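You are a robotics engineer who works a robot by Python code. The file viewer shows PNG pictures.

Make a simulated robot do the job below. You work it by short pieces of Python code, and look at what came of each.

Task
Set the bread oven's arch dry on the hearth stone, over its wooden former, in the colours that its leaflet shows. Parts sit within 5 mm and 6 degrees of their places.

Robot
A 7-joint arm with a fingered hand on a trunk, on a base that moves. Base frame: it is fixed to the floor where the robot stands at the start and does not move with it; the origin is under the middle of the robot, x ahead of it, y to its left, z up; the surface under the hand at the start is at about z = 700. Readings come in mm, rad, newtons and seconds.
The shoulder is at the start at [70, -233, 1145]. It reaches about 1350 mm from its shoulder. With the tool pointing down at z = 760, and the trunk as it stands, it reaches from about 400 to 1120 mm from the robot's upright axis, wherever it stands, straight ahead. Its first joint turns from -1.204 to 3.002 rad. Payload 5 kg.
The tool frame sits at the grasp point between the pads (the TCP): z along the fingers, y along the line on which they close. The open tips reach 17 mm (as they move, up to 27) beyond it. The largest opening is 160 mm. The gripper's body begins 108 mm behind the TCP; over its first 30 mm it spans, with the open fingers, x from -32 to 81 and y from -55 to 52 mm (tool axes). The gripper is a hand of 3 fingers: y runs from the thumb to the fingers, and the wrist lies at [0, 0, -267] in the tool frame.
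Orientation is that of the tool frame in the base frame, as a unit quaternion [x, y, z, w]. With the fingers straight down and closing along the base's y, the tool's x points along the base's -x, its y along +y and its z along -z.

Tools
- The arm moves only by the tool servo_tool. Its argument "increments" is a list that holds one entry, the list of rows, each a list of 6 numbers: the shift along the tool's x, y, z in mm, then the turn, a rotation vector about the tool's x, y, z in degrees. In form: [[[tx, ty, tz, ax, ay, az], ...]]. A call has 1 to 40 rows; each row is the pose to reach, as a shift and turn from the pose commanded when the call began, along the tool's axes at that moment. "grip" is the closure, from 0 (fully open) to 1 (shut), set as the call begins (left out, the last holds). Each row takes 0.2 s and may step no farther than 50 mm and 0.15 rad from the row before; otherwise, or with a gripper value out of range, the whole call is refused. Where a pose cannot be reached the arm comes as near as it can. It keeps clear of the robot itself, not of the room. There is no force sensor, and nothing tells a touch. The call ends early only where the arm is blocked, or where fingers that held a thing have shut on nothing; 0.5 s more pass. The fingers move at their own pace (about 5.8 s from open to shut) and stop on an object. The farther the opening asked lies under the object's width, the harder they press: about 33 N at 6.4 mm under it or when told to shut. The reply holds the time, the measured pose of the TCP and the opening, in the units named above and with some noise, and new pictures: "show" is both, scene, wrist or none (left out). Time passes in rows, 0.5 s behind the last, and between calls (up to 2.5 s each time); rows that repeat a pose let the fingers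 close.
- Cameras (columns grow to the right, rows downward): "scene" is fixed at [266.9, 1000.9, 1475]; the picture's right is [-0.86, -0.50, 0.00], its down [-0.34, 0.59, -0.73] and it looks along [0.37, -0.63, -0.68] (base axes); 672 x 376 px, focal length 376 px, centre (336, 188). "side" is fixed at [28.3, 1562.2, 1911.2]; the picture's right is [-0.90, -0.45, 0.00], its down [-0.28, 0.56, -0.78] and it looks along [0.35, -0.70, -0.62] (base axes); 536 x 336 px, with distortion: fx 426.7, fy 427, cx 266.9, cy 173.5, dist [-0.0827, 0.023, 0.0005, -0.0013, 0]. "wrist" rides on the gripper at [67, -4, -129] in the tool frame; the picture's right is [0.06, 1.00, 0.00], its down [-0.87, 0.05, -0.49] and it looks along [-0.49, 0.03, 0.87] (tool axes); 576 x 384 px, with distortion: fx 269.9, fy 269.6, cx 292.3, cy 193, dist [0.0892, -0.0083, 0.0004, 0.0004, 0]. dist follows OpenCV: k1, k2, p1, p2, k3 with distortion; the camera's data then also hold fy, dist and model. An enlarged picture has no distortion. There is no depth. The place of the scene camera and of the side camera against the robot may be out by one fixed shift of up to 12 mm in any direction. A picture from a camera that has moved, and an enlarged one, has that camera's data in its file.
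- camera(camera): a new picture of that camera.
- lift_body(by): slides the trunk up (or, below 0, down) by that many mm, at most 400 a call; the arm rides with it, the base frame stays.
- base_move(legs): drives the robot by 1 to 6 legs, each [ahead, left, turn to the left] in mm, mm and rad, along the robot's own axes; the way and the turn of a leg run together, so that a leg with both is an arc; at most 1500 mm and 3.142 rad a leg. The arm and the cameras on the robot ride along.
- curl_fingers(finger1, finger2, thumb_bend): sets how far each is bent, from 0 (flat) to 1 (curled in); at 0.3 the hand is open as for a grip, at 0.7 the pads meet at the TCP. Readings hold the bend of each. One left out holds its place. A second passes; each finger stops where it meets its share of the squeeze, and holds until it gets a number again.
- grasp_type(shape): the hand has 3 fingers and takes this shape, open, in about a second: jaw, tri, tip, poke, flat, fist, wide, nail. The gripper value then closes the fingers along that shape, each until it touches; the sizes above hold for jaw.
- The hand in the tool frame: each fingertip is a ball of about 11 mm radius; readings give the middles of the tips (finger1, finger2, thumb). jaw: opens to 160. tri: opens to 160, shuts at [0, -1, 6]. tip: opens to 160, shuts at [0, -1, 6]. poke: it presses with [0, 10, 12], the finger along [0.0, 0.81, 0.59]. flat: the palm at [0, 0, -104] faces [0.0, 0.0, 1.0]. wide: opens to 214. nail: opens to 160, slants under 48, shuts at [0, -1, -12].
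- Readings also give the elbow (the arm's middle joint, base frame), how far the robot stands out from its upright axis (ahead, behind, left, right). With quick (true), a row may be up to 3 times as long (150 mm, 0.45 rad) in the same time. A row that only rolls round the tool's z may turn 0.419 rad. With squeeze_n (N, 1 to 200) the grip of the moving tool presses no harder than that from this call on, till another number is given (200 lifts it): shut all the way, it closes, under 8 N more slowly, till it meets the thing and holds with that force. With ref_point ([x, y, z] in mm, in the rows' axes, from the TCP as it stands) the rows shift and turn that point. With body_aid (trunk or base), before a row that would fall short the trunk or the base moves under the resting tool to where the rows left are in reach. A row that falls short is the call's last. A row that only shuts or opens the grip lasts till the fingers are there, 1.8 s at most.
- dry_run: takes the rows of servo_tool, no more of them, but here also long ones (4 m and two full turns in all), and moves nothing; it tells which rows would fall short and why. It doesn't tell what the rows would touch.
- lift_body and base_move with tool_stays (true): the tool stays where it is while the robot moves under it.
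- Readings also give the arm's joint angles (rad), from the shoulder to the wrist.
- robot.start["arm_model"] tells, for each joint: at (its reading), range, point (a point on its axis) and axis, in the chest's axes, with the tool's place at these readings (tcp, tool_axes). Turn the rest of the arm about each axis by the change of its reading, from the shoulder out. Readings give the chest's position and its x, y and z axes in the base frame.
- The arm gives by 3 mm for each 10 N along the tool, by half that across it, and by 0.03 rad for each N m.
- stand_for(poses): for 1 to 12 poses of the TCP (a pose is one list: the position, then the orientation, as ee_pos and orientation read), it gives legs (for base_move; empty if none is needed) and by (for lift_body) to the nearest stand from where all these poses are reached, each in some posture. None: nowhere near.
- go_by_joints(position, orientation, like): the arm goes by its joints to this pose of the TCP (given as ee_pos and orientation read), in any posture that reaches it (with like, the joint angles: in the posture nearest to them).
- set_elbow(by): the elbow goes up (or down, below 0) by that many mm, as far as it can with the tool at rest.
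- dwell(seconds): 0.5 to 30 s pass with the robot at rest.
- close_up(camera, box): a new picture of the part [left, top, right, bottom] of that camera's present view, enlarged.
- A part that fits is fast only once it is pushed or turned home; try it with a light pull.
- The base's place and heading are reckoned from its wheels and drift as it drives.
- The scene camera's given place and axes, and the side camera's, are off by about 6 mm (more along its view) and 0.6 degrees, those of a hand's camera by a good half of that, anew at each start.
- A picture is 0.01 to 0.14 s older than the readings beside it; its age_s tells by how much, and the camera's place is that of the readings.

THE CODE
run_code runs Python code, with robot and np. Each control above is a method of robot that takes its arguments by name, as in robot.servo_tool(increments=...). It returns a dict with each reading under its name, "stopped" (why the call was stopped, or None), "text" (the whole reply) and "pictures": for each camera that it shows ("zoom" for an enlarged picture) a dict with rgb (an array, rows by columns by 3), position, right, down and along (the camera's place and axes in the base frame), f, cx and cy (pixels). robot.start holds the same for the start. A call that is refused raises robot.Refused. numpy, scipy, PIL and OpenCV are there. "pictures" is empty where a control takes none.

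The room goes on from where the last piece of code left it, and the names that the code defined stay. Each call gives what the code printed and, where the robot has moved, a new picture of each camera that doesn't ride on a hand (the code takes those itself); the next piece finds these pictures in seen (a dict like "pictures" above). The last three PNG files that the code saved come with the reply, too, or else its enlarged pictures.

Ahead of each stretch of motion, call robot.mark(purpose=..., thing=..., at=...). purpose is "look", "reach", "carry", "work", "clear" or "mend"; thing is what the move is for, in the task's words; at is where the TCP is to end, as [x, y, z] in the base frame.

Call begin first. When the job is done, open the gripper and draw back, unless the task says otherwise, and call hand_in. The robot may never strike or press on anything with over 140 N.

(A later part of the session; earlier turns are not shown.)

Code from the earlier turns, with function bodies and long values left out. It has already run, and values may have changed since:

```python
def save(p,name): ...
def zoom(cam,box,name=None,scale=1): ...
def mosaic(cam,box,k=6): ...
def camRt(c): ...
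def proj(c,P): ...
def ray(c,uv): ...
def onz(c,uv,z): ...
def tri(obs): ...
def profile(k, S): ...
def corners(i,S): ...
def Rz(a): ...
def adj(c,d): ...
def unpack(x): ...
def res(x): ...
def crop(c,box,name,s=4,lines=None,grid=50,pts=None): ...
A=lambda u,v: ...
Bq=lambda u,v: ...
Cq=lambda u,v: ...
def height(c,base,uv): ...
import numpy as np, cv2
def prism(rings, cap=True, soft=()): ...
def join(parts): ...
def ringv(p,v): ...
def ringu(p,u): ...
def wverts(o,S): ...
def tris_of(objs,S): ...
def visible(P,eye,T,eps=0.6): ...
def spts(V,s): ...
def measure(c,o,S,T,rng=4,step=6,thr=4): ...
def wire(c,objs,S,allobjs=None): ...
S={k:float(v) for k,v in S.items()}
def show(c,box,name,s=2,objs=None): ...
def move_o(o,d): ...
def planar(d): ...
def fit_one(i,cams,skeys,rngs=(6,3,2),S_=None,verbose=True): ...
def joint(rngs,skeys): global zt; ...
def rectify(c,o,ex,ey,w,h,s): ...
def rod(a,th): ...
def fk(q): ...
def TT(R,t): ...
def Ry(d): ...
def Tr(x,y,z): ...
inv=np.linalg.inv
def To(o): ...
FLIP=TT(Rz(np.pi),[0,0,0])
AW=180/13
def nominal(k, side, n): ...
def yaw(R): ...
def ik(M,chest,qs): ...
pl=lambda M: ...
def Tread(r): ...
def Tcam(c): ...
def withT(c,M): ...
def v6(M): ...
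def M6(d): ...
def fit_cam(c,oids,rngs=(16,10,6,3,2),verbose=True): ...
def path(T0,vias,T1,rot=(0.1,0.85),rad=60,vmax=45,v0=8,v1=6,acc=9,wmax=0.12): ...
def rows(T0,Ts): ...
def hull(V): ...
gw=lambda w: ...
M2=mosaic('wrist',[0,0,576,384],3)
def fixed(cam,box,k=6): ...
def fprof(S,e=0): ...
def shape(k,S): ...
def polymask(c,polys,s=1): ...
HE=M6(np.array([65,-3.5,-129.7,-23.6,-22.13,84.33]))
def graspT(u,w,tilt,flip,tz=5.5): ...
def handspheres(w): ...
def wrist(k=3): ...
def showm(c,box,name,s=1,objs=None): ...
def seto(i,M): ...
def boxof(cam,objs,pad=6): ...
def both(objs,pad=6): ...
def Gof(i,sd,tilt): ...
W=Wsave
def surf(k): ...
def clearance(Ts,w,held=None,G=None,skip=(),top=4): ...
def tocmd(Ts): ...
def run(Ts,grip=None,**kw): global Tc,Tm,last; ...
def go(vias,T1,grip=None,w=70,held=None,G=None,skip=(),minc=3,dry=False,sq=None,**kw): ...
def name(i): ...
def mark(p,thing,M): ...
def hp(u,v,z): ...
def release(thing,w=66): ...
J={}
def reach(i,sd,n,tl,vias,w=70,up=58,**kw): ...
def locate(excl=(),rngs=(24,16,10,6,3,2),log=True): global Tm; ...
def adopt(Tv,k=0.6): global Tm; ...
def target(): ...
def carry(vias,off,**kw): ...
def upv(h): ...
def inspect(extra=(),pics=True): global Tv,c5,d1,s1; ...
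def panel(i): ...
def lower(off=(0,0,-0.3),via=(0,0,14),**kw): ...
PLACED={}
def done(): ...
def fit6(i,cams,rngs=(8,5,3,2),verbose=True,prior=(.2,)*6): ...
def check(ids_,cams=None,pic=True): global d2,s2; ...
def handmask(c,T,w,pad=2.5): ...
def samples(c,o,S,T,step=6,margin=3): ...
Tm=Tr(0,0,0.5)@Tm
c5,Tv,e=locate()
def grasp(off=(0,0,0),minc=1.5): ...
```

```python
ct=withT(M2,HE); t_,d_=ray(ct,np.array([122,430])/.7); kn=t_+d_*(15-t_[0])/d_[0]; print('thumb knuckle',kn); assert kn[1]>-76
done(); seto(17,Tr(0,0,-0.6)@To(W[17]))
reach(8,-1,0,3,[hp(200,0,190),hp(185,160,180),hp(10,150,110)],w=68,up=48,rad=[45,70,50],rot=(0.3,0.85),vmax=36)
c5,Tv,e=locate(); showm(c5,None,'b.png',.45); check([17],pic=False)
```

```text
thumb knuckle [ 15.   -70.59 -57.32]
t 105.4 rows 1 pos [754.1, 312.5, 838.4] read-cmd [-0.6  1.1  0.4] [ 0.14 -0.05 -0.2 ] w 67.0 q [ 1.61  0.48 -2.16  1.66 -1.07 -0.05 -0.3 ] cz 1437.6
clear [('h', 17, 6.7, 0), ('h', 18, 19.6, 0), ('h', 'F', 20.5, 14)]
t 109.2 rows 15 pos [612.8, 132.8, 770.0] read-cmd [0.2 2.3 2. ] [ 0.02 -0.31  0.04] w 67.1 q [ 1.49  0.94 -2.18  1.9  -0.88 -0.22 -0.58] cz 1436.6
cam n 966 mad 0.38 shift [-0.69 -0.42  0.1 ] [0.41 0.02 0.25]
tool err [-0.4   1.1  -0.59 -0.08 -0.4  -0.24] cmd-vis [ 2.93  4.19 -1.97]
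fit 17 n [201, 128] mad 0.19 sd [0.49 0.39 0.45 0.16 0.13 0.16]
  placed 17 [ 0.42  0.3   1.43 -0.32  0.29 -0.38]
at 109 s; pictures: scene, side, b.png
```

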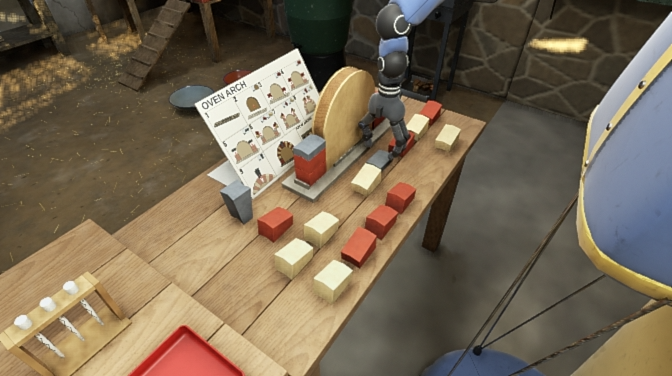

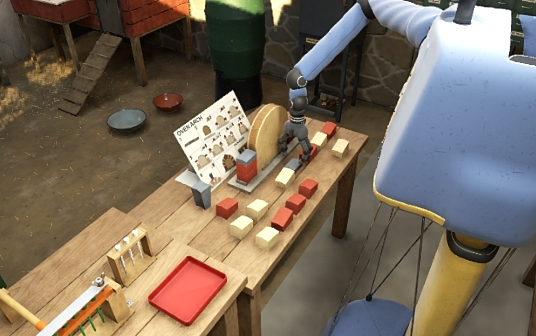

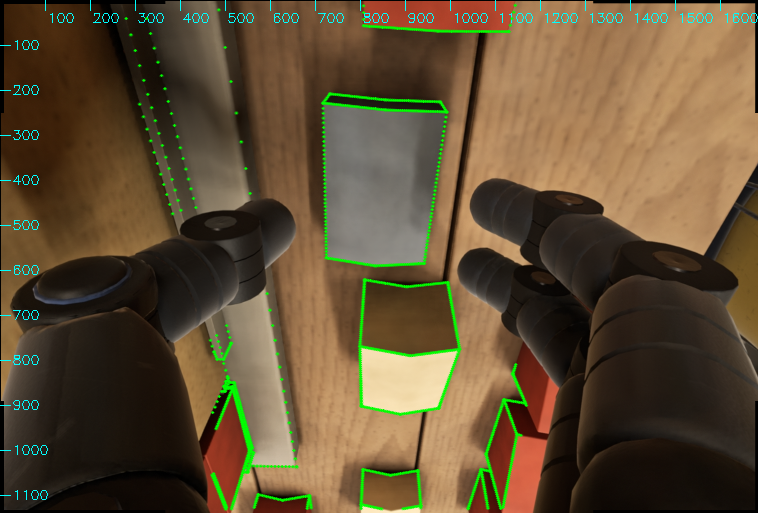

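```python
def handspheres(w):
    yt=w/2+11; out=[]
    for x,s in ((15,1),(-15,1),(0,-1)):
        K=np.array([[x,s*yt-1,5.5],[x,s*(yt+(14 if s>0 else 8)),-16],[x,s*(yt*.55+(41 if s>0 else 45.5)),-56],[x,s*42,-104]])
        for a,b,r0,r1 in zip(K[:-1],K[1:],(11,14,17),(13,16,16)):
            for t in np.linspace(0,1,5): out.append([*(a+(b-a)*t),r0+(r1-r0)*t])
    for y in (-22,0,22):
        for z in (-138,-165,-200): out.append([0,y,z,37])
    out+=[[72,-4,-138,24],[50,0,-140,15],[-40,0,-165,18],[0,0,-240,45],[0,0,-280,55]]
    return np.array(out,float)
adopt(Tv); grasp(off=(0,0.7,0))
carry([upv(120),hp(-208,140,162),hp(-200,0,158)],(7,0,16),rad=[55,70,25],rot=(0.2,0.75),vmax=34)
inspect()
```

```text
clear [('h', 'table', 3.4, 4), ('h', 'H', 6.1, 4), ('h', 8, 6.4, 3)]
t 110.6 rows 5 pos [612.9, 131.7, 720.3] read-cmd [-0.   1.6  0.9] [ 0.27 -0.13  0.28] w 67.1 q [ 1.38  0.93 -2.13  1.82 -0.85 -0.25 -0.63] cz 1436.7
t 112.2 rows 1 pos [613.0, 131.5, 720.0] read-cmd [0.1 1.4 0.6] [ 0.27 -0.13  0.28] w 48.3 q [ 1.38  0.93 -2.13  1.82 -0.85 -0.25 -0.63] cz 1436.7
[[15.2, 35.0, 7.3], [-14.9, 34.9, 6.0], [0.5, -35.1, 4.1]]
clear [('p', 'table', 9.1, 0), ('p', 'F', 10.5, 16), ('h', 'table', 12.3, 0)]
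t 116.0 rows 17 pos [722.9, -55.0, 856.0] read-cmd [-0.3  1.8  1.8] [0.2  0.08 0.09] w 48.4 q [ 1.6   1.07 -2.1   1.59 -1.04  0.04 -0.96] cz 1435.6
cam n 914 mad 0.36 shift [ 0.74 -1.31  0.35] [0.27 0.05 0.13]
tool err [ 0.62 -0.54 -0.73 -0.08 -0.27 -0.12] cmd-vis [ 2.45  4.89 -2.66]
pred [ 7.56  0.52 16.69 -0.07  0.27  0.13]
fit 8 n [46, 34, 304] mad 0.43 sd [0.06 0.07 0.09 0.22 0.08 0.06]
all [ 7.94 -0.75 17.12  0.79  0.21 -0.15]
at 116 s; pictures: scene, side, a.png
```

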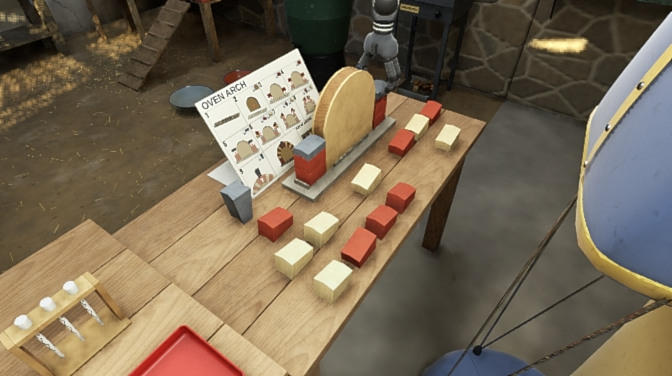

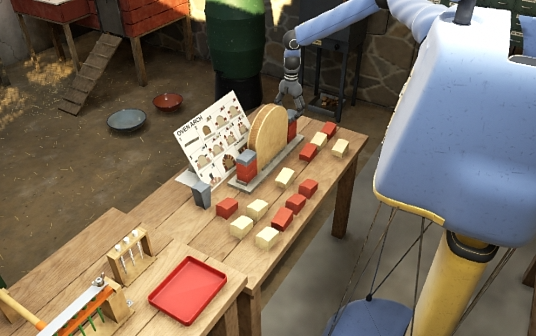

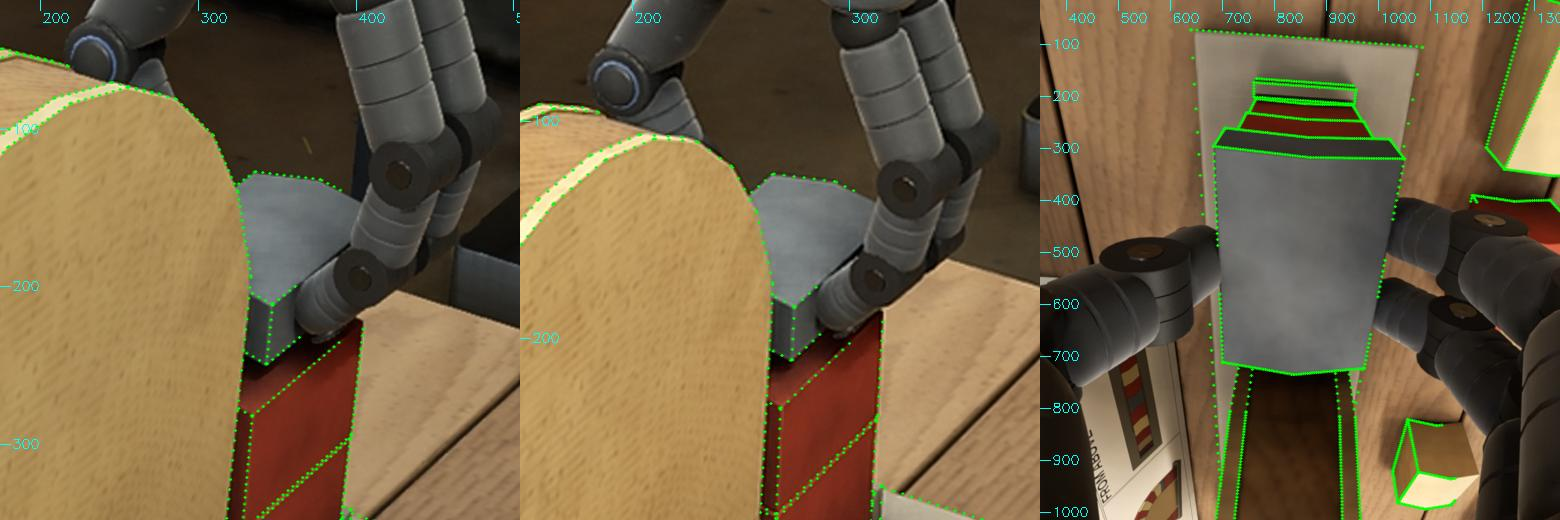

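```python
lower(off=(0.2,0,-0.2),via=(0.3,0,8)); inspect()
```

```text
clear [('p', 1, -0.7, 4), ('p', 'F', 4.2, 3), ('h', 1, 4.3, 4)]
t 117.1 rows 5 pos [726.6, -46.0, 841.7] read-cmd [1.7 3.1 4.8] [ 0.13 -0.15 -0.05] w 48.4 q [ 1.58  1.04 -2.09  1.57 -1.03  0.04 -0.95] cz 1435.8
cam n 731 mad 0.34 shift [0.41 1.03 1.99] [-0.1  -0.04 -0.16]
tool err [-0.95 -0.59 -1.82  0.05  0.1   0.16] cmd-vis [ 1.76  4.1  -4.52]
pred [-0.62  0.63  1.66  0.05 -0.1  -0.16]
fit 8 n [36, 27, 308] mad 0.22 sd [0.05 0.06 0.07 0.17 0.08 0.06]
all [-0.6   0.49  1.95 -0.05  0.18 -0.07]
at 117 s; pictures: scene, side, a.png
```

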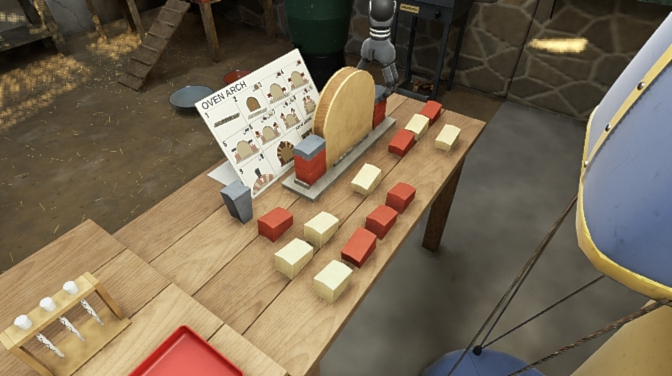

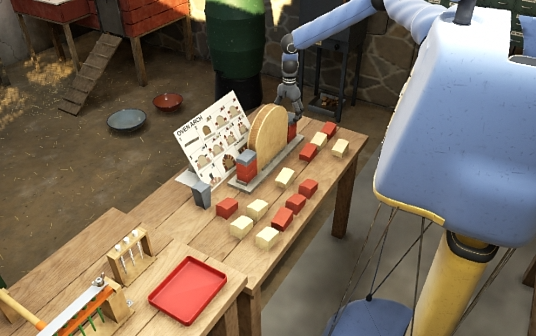

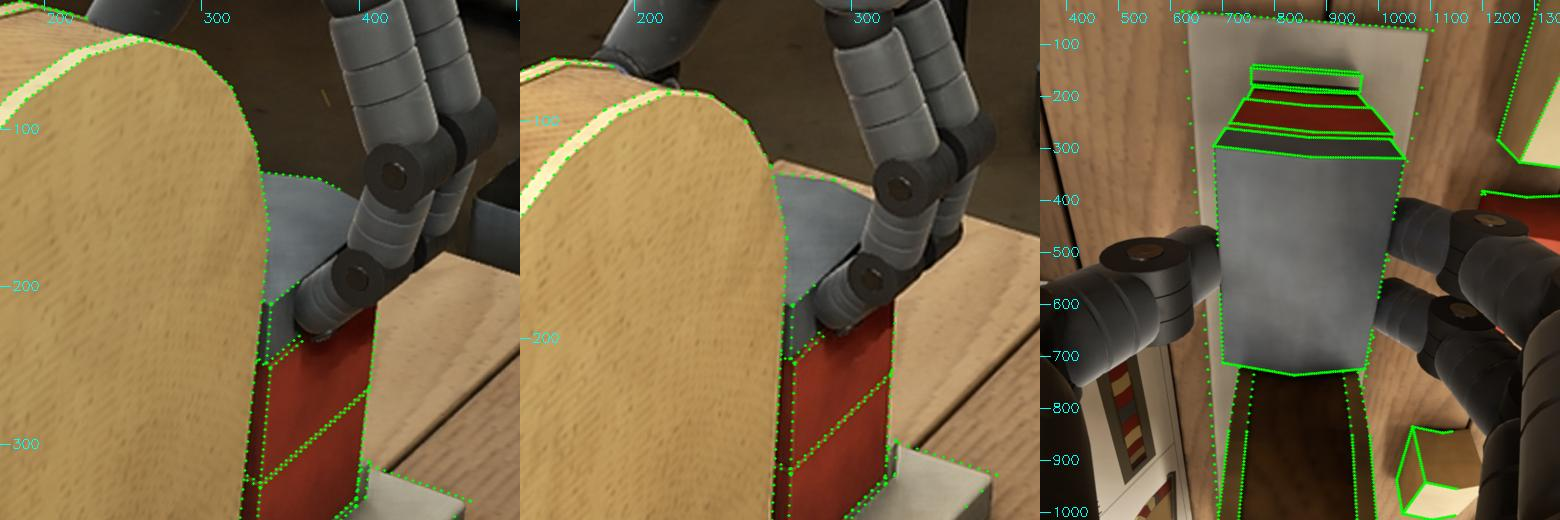

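```python
def nominal(k,side,n):
    z0=S['HH']; sp=z0+123.9
    if k=='F': return Tr(0,0,z0+1)
    if k=='K': return Tr(0,0,sp+139.6)
    if k=='P': M=Tr(180,0,z0+4.6+48*n)
    if k=='I': M=Tr(180,0,z0+100.7)
    if k=='W': M=Tr(0,0,sp)@TT(Ry(-AW*n),[0,0,0])@Tr(180,0,0.6)
    return M if side>0 else FLIP@M
done(); seto(8,Tr(0,0,-0.6)@To(W[8]))
reach(9,-1,0,2,[hp(-198,0,190),hp(-190,165,180),hp(85,150,120)],rad=[45,70,50],rot=(0.3,0.85),vmax=38)
c5,Tv,e=locate(); showm(c5,None,'b.png',.45); check([8],pic=False)
for tl in (0,7,21):
    for roll in (0,6,10):
        Tg=To(W[16])@Gof(16,1,tl)@Tr(0,-1,5.5)@M6(np.array([0,0,0,roll,0,0.]))@Tr(0,1,-5.5)
        print(tl,roll,[(x[0][1],x[1]) for x in clearance([Tr(0,0,z)@Tg for z in (50,25,10,0)],66,skip=(13,),top=4)])
```

```text
t 118.3 rows 1 pos [726.3, -47.0, 837.7] read-cmd [1.4 2.1 0.8] [ 0.13 -0.15 -0.05] w 68.2 q [ 1.57  1.04 -2.1   1.57 -1.03  0.04 -0.95] cz 1435.6
clear [('h', 8, 7.7, 0), ('h', 1, 19.6, 0), ('h', 9, 25.7, 16)]
t 122.3 rows 17 pos [602.4, 238.8, 788.4] read-cmd [-1.3  1.7  2.6] [-0.08 -0.13  0.1 ] w 70.4 q [ 1.44  0.8  -2.08  1.96 -1.01 -0.3  -0.38] cz 1437.1
cam n 976 mad 0.28 shift [ 0.29  0.21 -0.79] [-0.27  0.04  0.08]
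tool err [ 0.4  -0.14  1.1  -0.02  0.27 -0.08] cmd-vis [ 2.34  5.26 -1.55]
numpy/_core/fromnumeric.py:3860: RuntimeWarning: Mean of empty slice.
  return _methods._mean(a, axis=axis, dtype=dtype,
numpy/_core/_methods.py:144: RuntimeWarning: invalid value encountered in scalar divide
  ret = ret.dtype.type(ret / rcount)
fit 8 n [0, 0] mad nan sd [3.33 1.   0.5  1.   1.   3.33]
  placed 8 [-0.6   0.49  0.05 -0.05  0.18 -0.07]
0 0 [('K', -7.5), (16, 6.1), (14, 12.0), ('table', 13.2)]
0 6 [('K', -0.7), (16, 5.9), (14, 8.3), ('table', 8.6)]
0 10 [('K', 4.2), (14, 5.4), (16, 5.5), ('table', 5.6)]
7 0 [('K', -7.0), (16, 6.1), (14, 11.1), ('table', 11.4)]
7 6 [('K', -0.1), (16, 5.9), ('table', 6.8), (14, 7.6)]
7 10 [('table', 3.8), (14, 4.3), ('K', 4.8), (16, 5.5)]
21 0 [('K', -6.0), (16, 6.1), ('table', 7.8), (14, 9.9)]
21 6 [('K', 1.0), ('table', 3.5), (14, 5.2), (16, 5.9)]
21 10 [('table', 0.7), (14, 1.8), (16, 5.5), ('K', 6.0)]
at 122 s; pictures: scene, side, b.png
```

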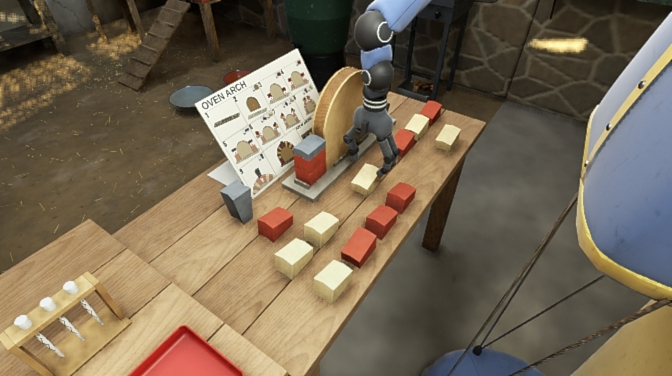

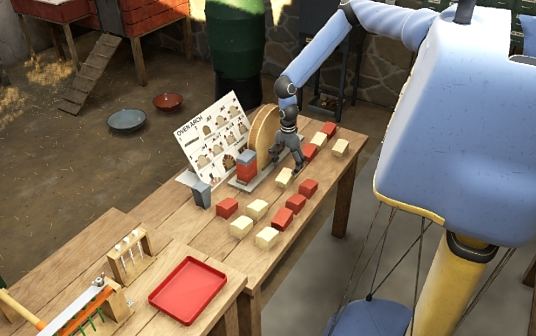

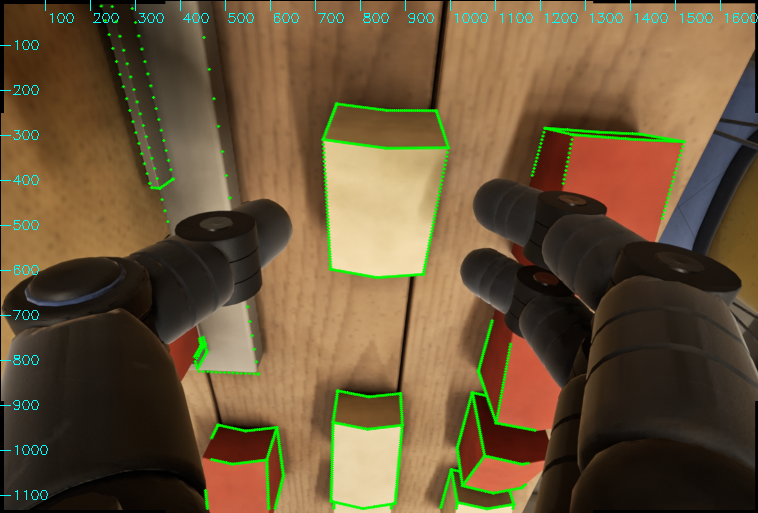

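```python
for w_,pc,pe in ((160,np.array([178,625.]),np.array([20,678.])),(80,np.array([103,437])/.7,None),(70,np.array([122,430])/.7,np.array([3,455])/.7),(40,np.array([180,424])/.7,np.array([79,448])/.7)):
    o=[]
    for p_,xx in ((pc,15),(pe,13)):
        if p_ is not None: t_,d_=ray(ct,p_); o.append(t_+d_*(xx-t_[0])/d_[0])
    print(w_,o)
adopt(Tv); grasp()
carry([upv(125),hp(-210,142,192),hp(-204,0,190)],(8,0,14),rad=[55,70,25],rot=(0.2,0.75),vmax=38)
inspect()
```

```text
160 [array([ 15.  , -68.93, -59.18]), array([ 13.  , -79.24, -66.29])]
80 [array([ 15.  , -71.86, -59.34])]
70 [array([ 15.  , -70.59, -57.32]), array([ 13.  , -84.3 , -62.12])]
40 [array([ 15.  , -63.69, -54.94]), array([ 13.  , -75.79, -59.57])]
clear [('h', 9, 8.1, 2), ('h', 'table', 12.7, 4), ('h', 10, 13.1, 4)]
t 123.7 rows 5 pos [603.6, 239.9, 730.3] read-cmd [0.  2.4 1.4] [-0.24 -0.11  0.15] w 70.4 q [ 1.37  0.76 -2.1   1.88 -0.93 -0.33 -0.43] cz 1437.1
t 125.3 rows 1 pos [604.5, 239.8, 729.9] read-cmd [0.9 2.3 1. ] [-0.24 -0.11  0.15] w 49.2 q [ 1.37  0.76 -2.1   1.88 -0.93 -0.33 -0.44] cz 1437.0
[[15.3, 34.5, 5.5], [-15.8, 34.7, 5.1], [-0.2, -35.5, 4.8]]
clear [('p', 'F', 9.2, 18), ('p', 'table', 9.4, 0), ('p', 8, 14.2, 18)]
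t 129.6 rows 19 pos [723.1, -59.7, 888.2] read-cmd [0.3 2.  1.5] [-0.24 -0.11  0.09] w 48.4 q [ 1.64  1.09 -2.07  1.62 -1.11  0.02 -0.95] cz 1437.9
cam n 901 mad 0.34 shift [-0.47  0.77  1.26] [-0.24 -0.12 -0.01]
tool err [-0.26  0.22 -0.97  0.14  0.23  0.01] cmd-vis [ 2.54  5.02 -2.53]
pred [ 7.89 -0.14 14.96  0.14 -0.23 -0.01]
fit 9 n [84, 57, 364] mad 0.35 sd [0.05 0.07 0.06 0.11 0.04 0.05]
all [ 9.04 -0.4  15.05  0.72 -0.14 -0.05]
at 130 s; pictures: scene, side, a.png
```

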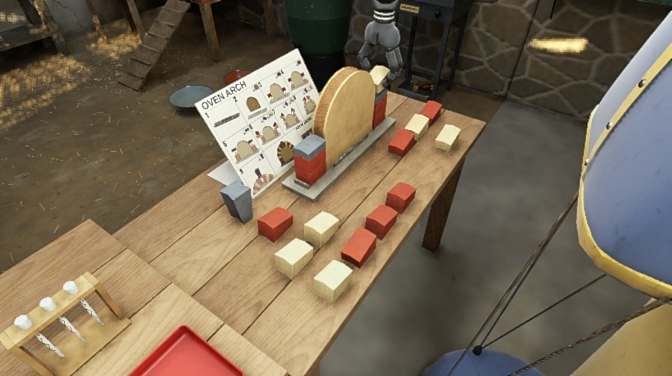

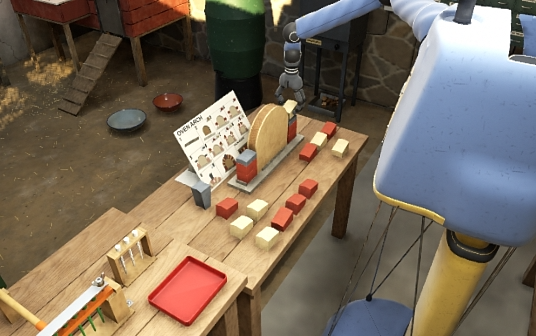

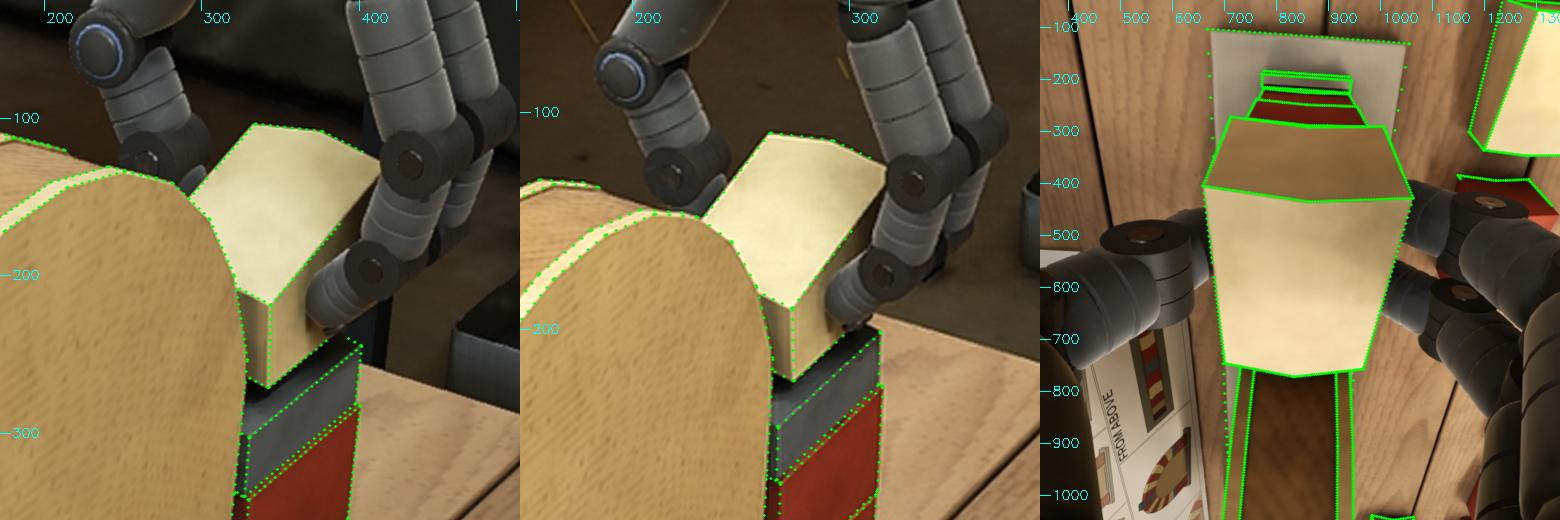

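```python
def lower(off=(0.3,0,0),via=(1.5,0,5),comp=(0,-0.7,-1.6),**kw):
    i=J['i']; adopt(Tv,1); G=J['G']=inv(To(W[i]))@Tm; Tt=J.get('Tt',target()); T1=Tr(*comp)@Tt@Tr(*off)@G
    e=v6(inv(Tt)@To(W[i])); assert np.abs(e[3:]).max()<8 and abs(e[1])<10
    vs=[(Tr(*comp)@Tt@Tr(*v)@G)[:3,3] for v in (via if np.ndim(via)==2 else [via])]
    a=dict(held=i,G=G,w=50,minc=-4,rad=4,vmax=5,v0=4,v1=2,acc=2,rot=(0,0.35)); a.update(kw)
    go(vs,T1,**a); seto(i,Tm@inv(G))
lower(); inspect()
```

```text
clear [('p', 8, -1.0, 4), ('p', 'F', 0.5, 4), ('h', 8, 12.9, 4)]
t 130.8 rows 5 pos [725.0, -53.6, 874.4] read-cmd [0.7 0.2 4.3] [-0.   -0.1   0.06] w 48.4 q [ 1.62  1.06 -2.09  1.6  -1.08  0.04 -0.94] cz 1437.8
cam n 932 mad 0.37 shift [ 0.67 -0.8   1.81] [ 0.19  0.02 -0.07]
tool err [ 0.25 -0.72 -2.05 -0.03 -0.19  0.07] cmd-vis [ 1.83  5.4  -4.56]
pred [ 1.22  0.79  0.45 -0.04  0.19 -0.07]
fit 9 n [68, 46, 364] mad 0.32 sd [0.03 0.07 0.05 0.11 0.04 0.05]
all [ 1.34  0.7   0.72 -0.15  0.14 -0.02]
at 131 s; pictures: scene, side, a.png
```

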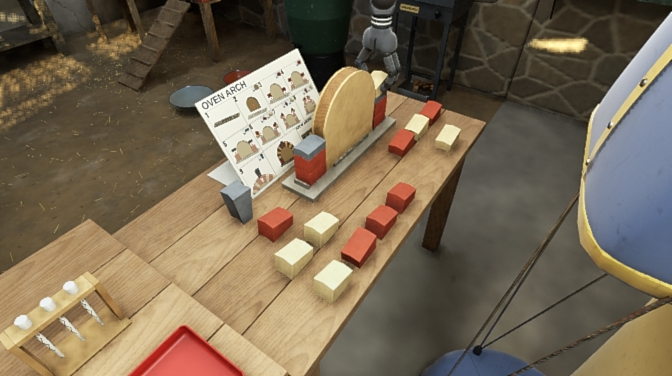

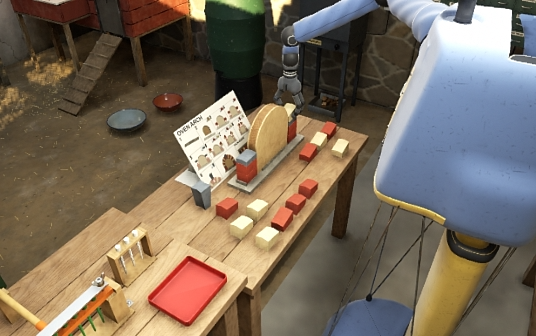

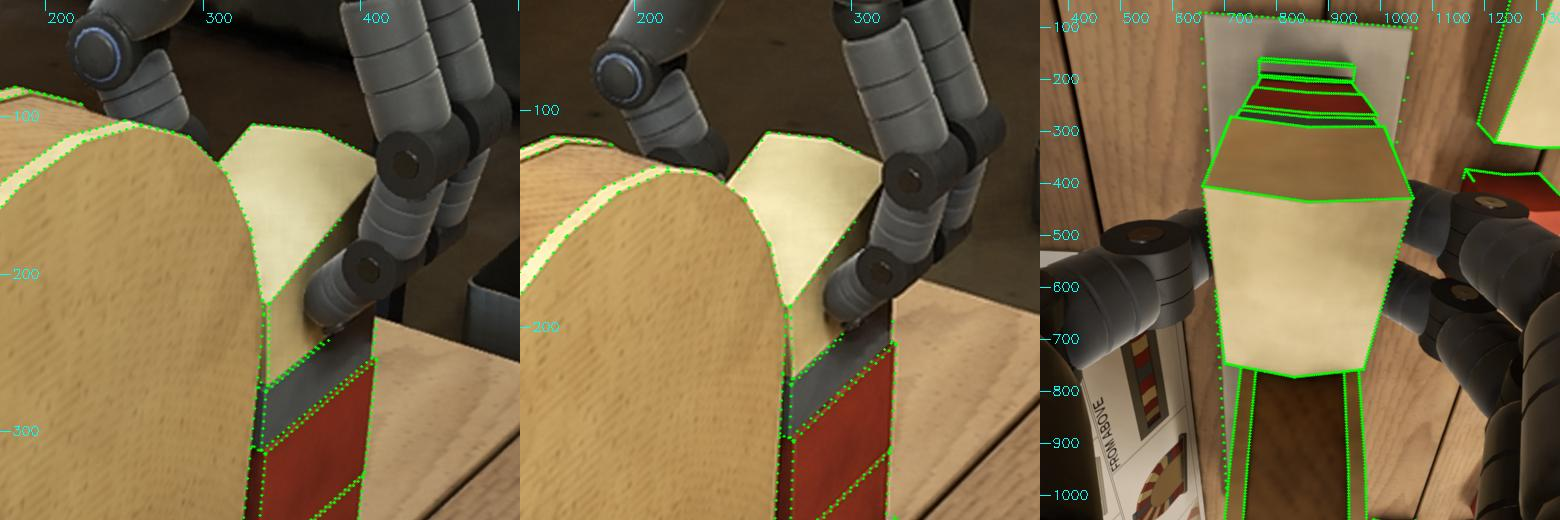

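```python
def handspheres(w):
    yt=w/2+11; out=[]
    for x,s in ((15,1),(-15,1),(0,-1)):
        kn=yt*.55+41 if s>0 else np.interp(w,[40,70,80,110,160],[64,70.6,72,74,69])
        K=np.array([[x,s*yt-1,5.5],[x,s*(yt+(14 if s>0 else 8)),-16],[x,s*kn,-57],[x,s*42,-104]])
        for a,b,r0,r1 in zip(K[:-1],K[1:],(11,14,16),(13,15,16)):
            for t in np.linspace(0,1,5): out.append([*(a+(b-a)*t),r0+(r1-r0)*t])
    for y in (-22,0,22):
        for z in (-138,-165,-200): out.append([0,y,z,37])
    out+=[[72,-4,-138,24],[50,0,-140,15],[-40,0,-165,18],[0,0,-240,45],[0,0,-280,55]]
    return np.array(out,float)
import warnings; warnings.filterwarnings('ignore')
def inH(i): return (inv(To(W['H']))@np.r_[W[i]['t'],1])[:2]
done(); seto(9,Tr(0,0,-0.5)@To(W[9]))
u,v=inH(13)
reach(13,1,0,3,[hp(-200,0,238),hp(-185,170,225),hp(u-30,v+5,130)],rad=[45,80,60],rot=(0.3,0.85),vmax=45)
c5,Tv,e=locate(); showm(c5,None,'b.png',.45); check([9],pic=False)
```

```text
t 132.0 rows 1 pos [724.5, -52.9, 871.2] read-cmd [0.2 0.9 1.1] [-0.   -0.1   0.06] w 67.8 q [ 1.62  1.06 -2.09  1.6  -1.08  0.04 -0.94] cz 1437.6
clear [('h', 9, 8.0, 0), ('h', 13, 25.5, 20), ('h', 8, 28.1, 0)]
t 136.7 rows 21 pos [625.6, 479.4, 787.6] read-cmd [0.8 3.3 1.7] [-0.17  0.04 -0.03] w 69.7 q [ 1.43  0.31 -2.03  1.79 -1.16 -0.24 -0.01] cz 1436.6
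cam n 940 mad 0.28 shift [ 0.58  1.07 -1.55] [ 0.07  0.26 -0.16]
tool err [-1.3  -0.03  1.43 -0.27 -0.04  0.14] cmd-vis [ 2.4   3.8  -1.04]
fit 9 n [116, 80] mad 0.11 sd [0.89 0.46 0.51 0.19 0.3  0.15]
  placed 9 [ 1.96  1.38  0.49 -0.6  -0.38 -0.14]
at 137 s; pictures: scene, side, b.png
```

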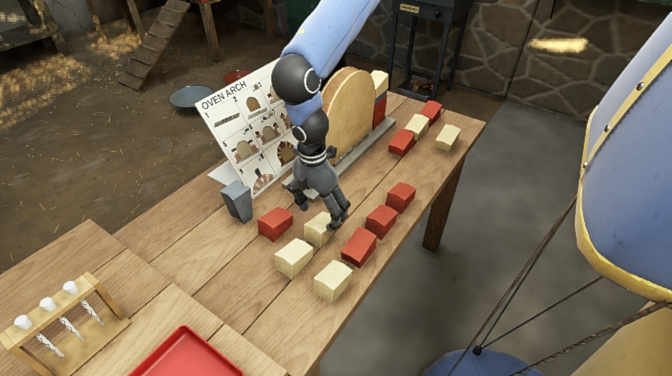

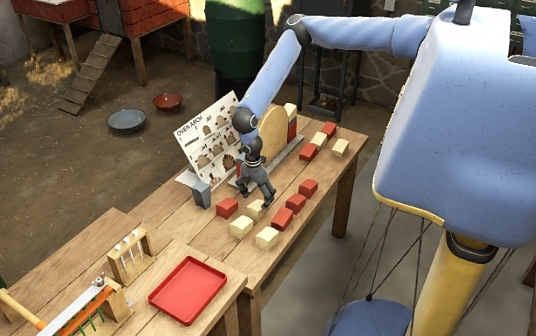

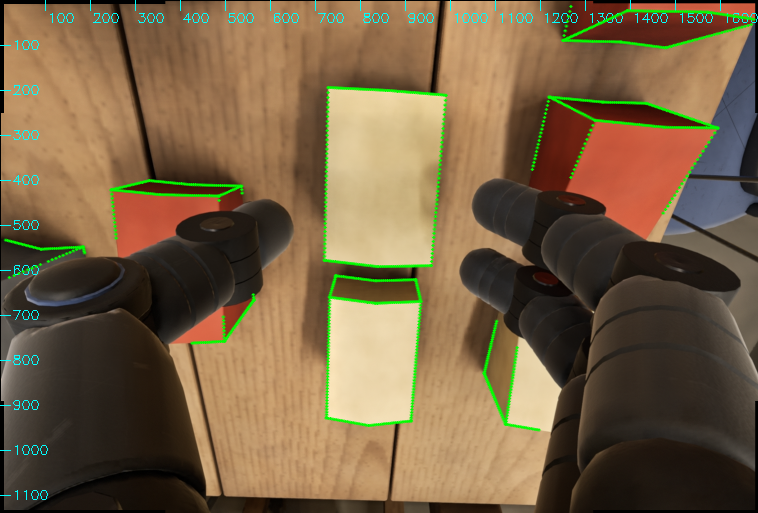

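```python
adopt(Tv); grasp()
carry([upv(150),hp(215,0,196)],(9,0,14),rad=[70,35],rot=(0.2,0.75),vmax=34)
inspect()
```

```text
clear [('h', 13, 8.1, 2), ('h', 'table', 12.4, 4), ('h', 12, 13.2, 4)]
t 138.6 rows 5 pos [623.1, 477.4, 729.8] read-cmd [-1.6  2.5  0.4] [ 0.11  0.11 -0.03] w 69.7 q [ 1.36  0.3  -2.05  1.71 -1.11 -0.29 -0.07] cz 1436.6
t 140.1 rows 1 pos [623.3, 477.5, 729.4] read-cmd [-1.4  2.6  0. ] [ 0.12  0.26 -0.28] w 49.5 q [ 1.36  0.3  -2.05  1.71 -1.11 -0.28 -0.07] cz 1436.6
[[15.4, 34.2, 5.4], [-15.5, 33.7, 6.2], [0.0, -35.2, 4.3]]
clear [('p', 'F', 8.2, 13), ('p', 'table', 9.4, 0), ('p', 17, 14.1, 13)]
t 143.4 rows 14 pos [756.7, 324.0, 888.3] read-cmd [-0.2  1.1  1.1] [ 0.2   0.18 -0.09] w 49.3 q [ 1.58  0.54 -2.    1.7  -1.2  -0.06 -0.32] cz 1437.5
cam n 792 mad 0.3 shift [ 0.39 -1.51  0.07] [ 0.05  0.11 -0.16]
tool err [ 1.37 -0.41 -0.05 -0.12 -0.04  0.15] cmd-vis [ 2.11  5.2  -1.16]
pred [ 7.65 -0.34 14.11  0.11 -0.04 -0.16]
fit 13 n [144, 94, 234] mad 0.28 sd [0.09 0.09 0.05 0.13 0.12 0.07]
all [ 7.56 -0.66 13.91 -0.36 -0.    0.  ]
at 143 s; pictures: scene, side, a.png
```

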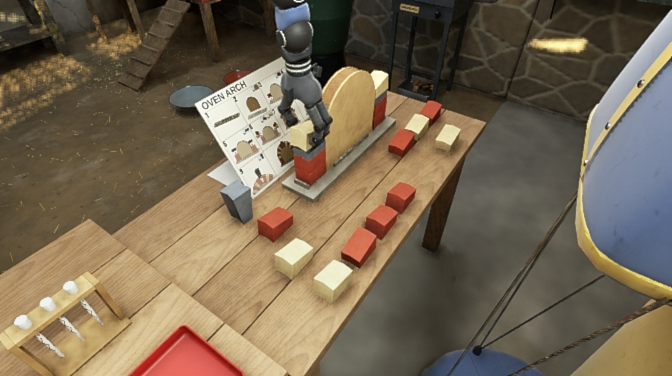

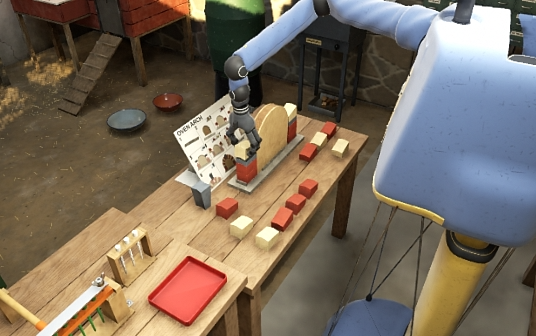

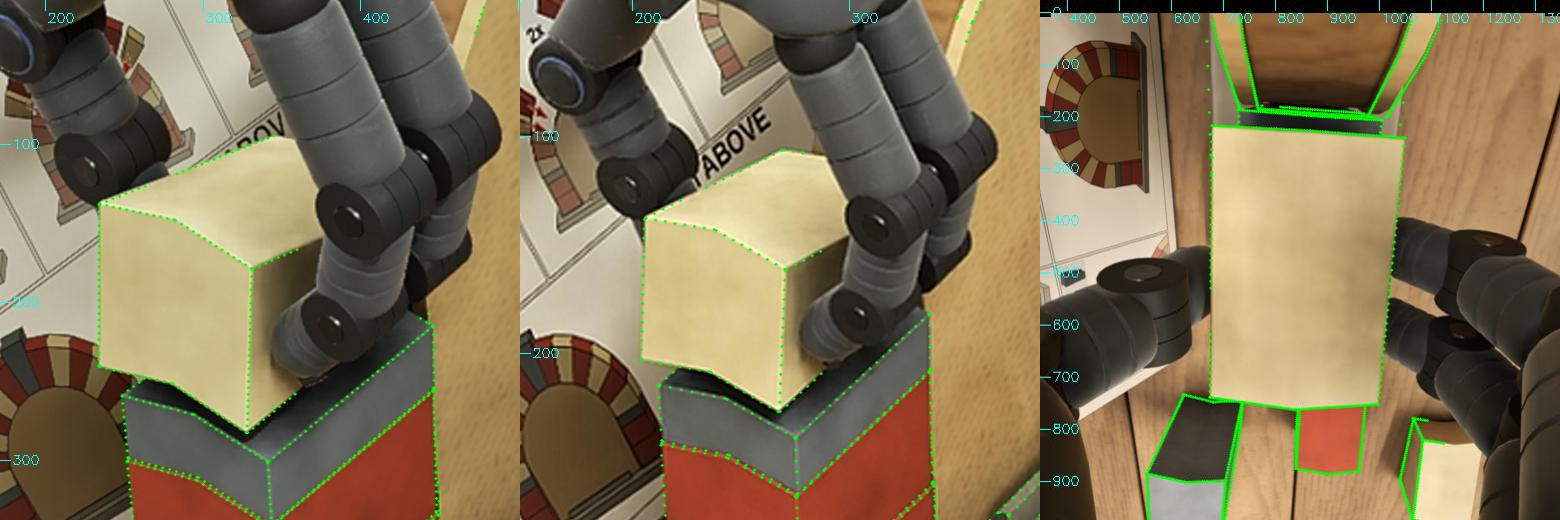

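```python
lower(off=(0.2,0,0)); inspect(); _=zoom('wrist',[200,30,392,158],'b.png',1.5)
```

```text
clear [('p', 'F', -2.3, 4), ('p', 17, -0.8, 4), ('h', 17, 13.1, 4)]
t 144.7 rows 5 pos [754.7, 316.9, 873.8] read-cmd [-1.1  2.   2.1] [ 0.09 -0.1  -0.09] w 49.3 q [ 1.57  0.55 -2.01  1.69 -1.18 -0.07 -0.34] cz 1437.6
cam n 718 mad 0.41 shift [-1.44  1.93  2.37] [-0.11 -0.37 -0.03]
tool err [-1.51  0.71 -2.35  0.38  0.07  0.05] cmd-vis [ 2.65  3.52 -3.43]
pred [ 1.09  0.43  0.69 -0.38  0.07 -0.03]
fit 13 n [148, 97, 235] mad 0.29 sd [0.09 0.09 0.05 0.13 0.13 0.1 ]
all [ 1.03  0.7   0.87 -0.01  0.37 -0.04]
at 145 s; pictures: scene, side, a.png, b.png
```

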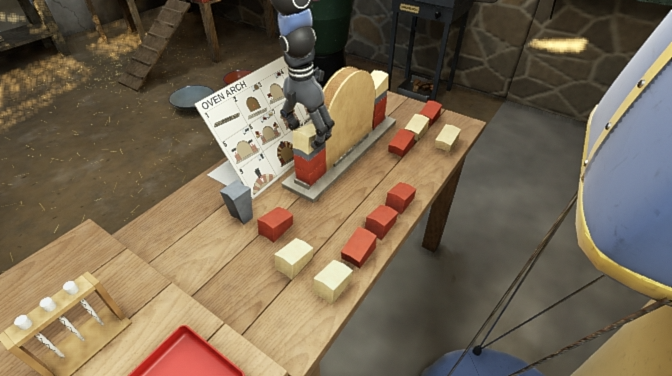

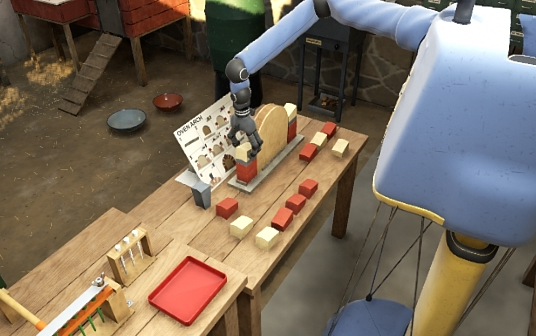

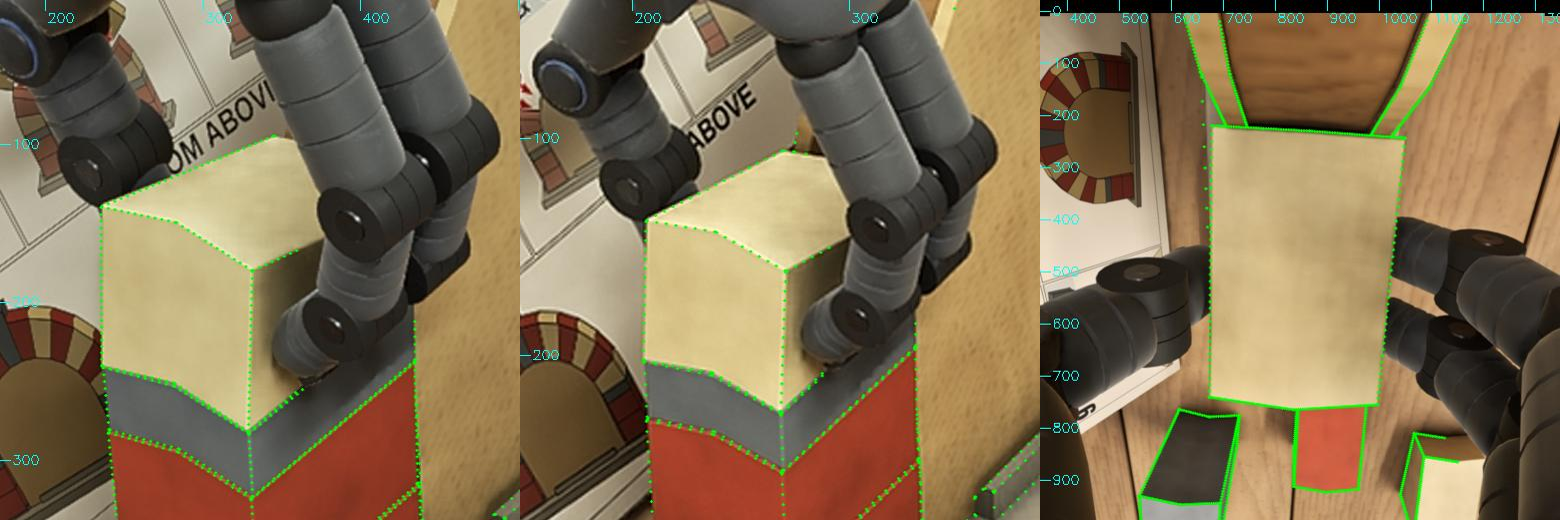

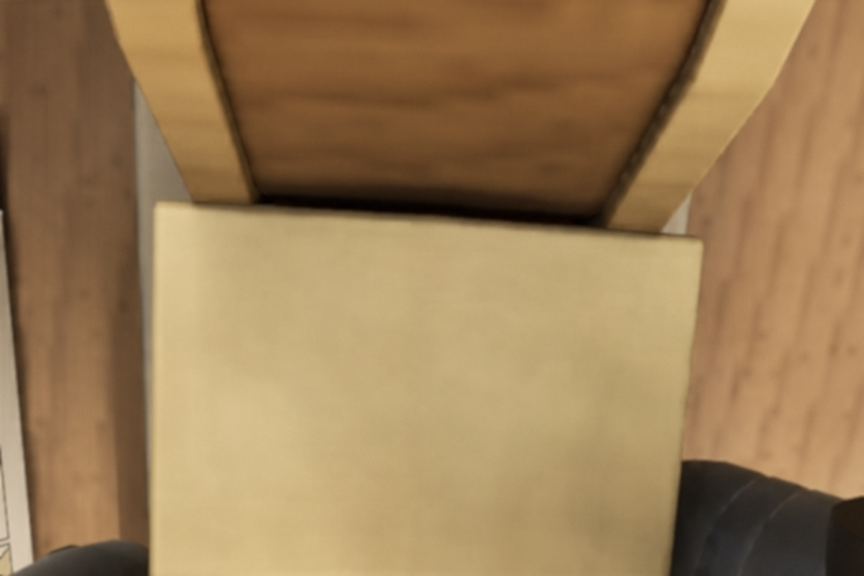

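```python
done(); seto(13,Tr(0,0,-0.5)@To(W[13]))
u,v=inH(10)
reach(10,1,1,6,[hp(203,0,238),hp(190,170,225),hp(u+15,v,130)],rad=[45,70,50],rot=(0.3,0.85),vmax=40)
c5,Tv,e=locate(); showm(c5,None,'b.png',.45); check([2,18,17,13]); PLACED['F']=(1,0); check(['F'],pic=False)
```

```text
t 145.9 rows 1 pos [755.7, 315.3, 872.5] read-cmd [-0.1  0.4  0.8] [ 0.09 -0.1  -0.09] w 67.6 q [ 1.57  0.55 -2.01  1.69 -1.18 -0.08 -0.34] cz 1437.5
clear [('h', 13, 7.1, 1), ('h', 10, 24.9, 14), ('h', 17, 27.4, 0)]
t 149.4 rows 15 pos [489.1, 264.5, 789.1] read-cmd [-0.9  1.1  1.9] [ 0.31  0.01 -0.13] w 69.8 q [ 1.44  0.68 -2.17  2.16 -1.14 -0.46 -0.05] cz 1436.6
cam n 448 mad 0.33 shift [-0.83 -0.19  1.33] [ 0.19 -0.12 -0.01]
tool err [-0.07  0.54 -1.52  0.11 -0.2   0.02] cmd-vis [ 2.63  4.93 -2.66]
fit 2 n [139, 92] mad 0.2 sd [0.45 0.34 0.46 0.18 0.29 0.2 ]
  placed 2 [-1.63 -0.63 -0.22 -0.89  0.94 -1.27]
fit 18 n [131, 86] mad 0.15 sd [0.45 0.36 0.43 0.39 0.2  0.19]
  placed 18 [ 0.52  0.21  0.21  0.33 -0.56  0.08]
fit 17 n [114, 74] mad 0.25 sd [0.53 0.39 0.45 0.44 0.35 0.26]
  placed 17 [ 0.49  0.44  0.15  0.97  0.24 -0.65]
fit 13 n [230, 148] mad 0.22 sd [0.45 0.36 0.4  0.15 0.1  0.13]
  placed 13 [ 0.93  0.22  0.56 -0.38  0.13  0.21]
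fit F n [551, 357] mad 0.14 sd [0.64 0.34 0.26 0.05 0.17 0.03]
  placed F [ 1.16  1.25  0.45 -0.01 -0.01 -0.14]
at 149 s; pictures: scene, side, b.png, a.png
```

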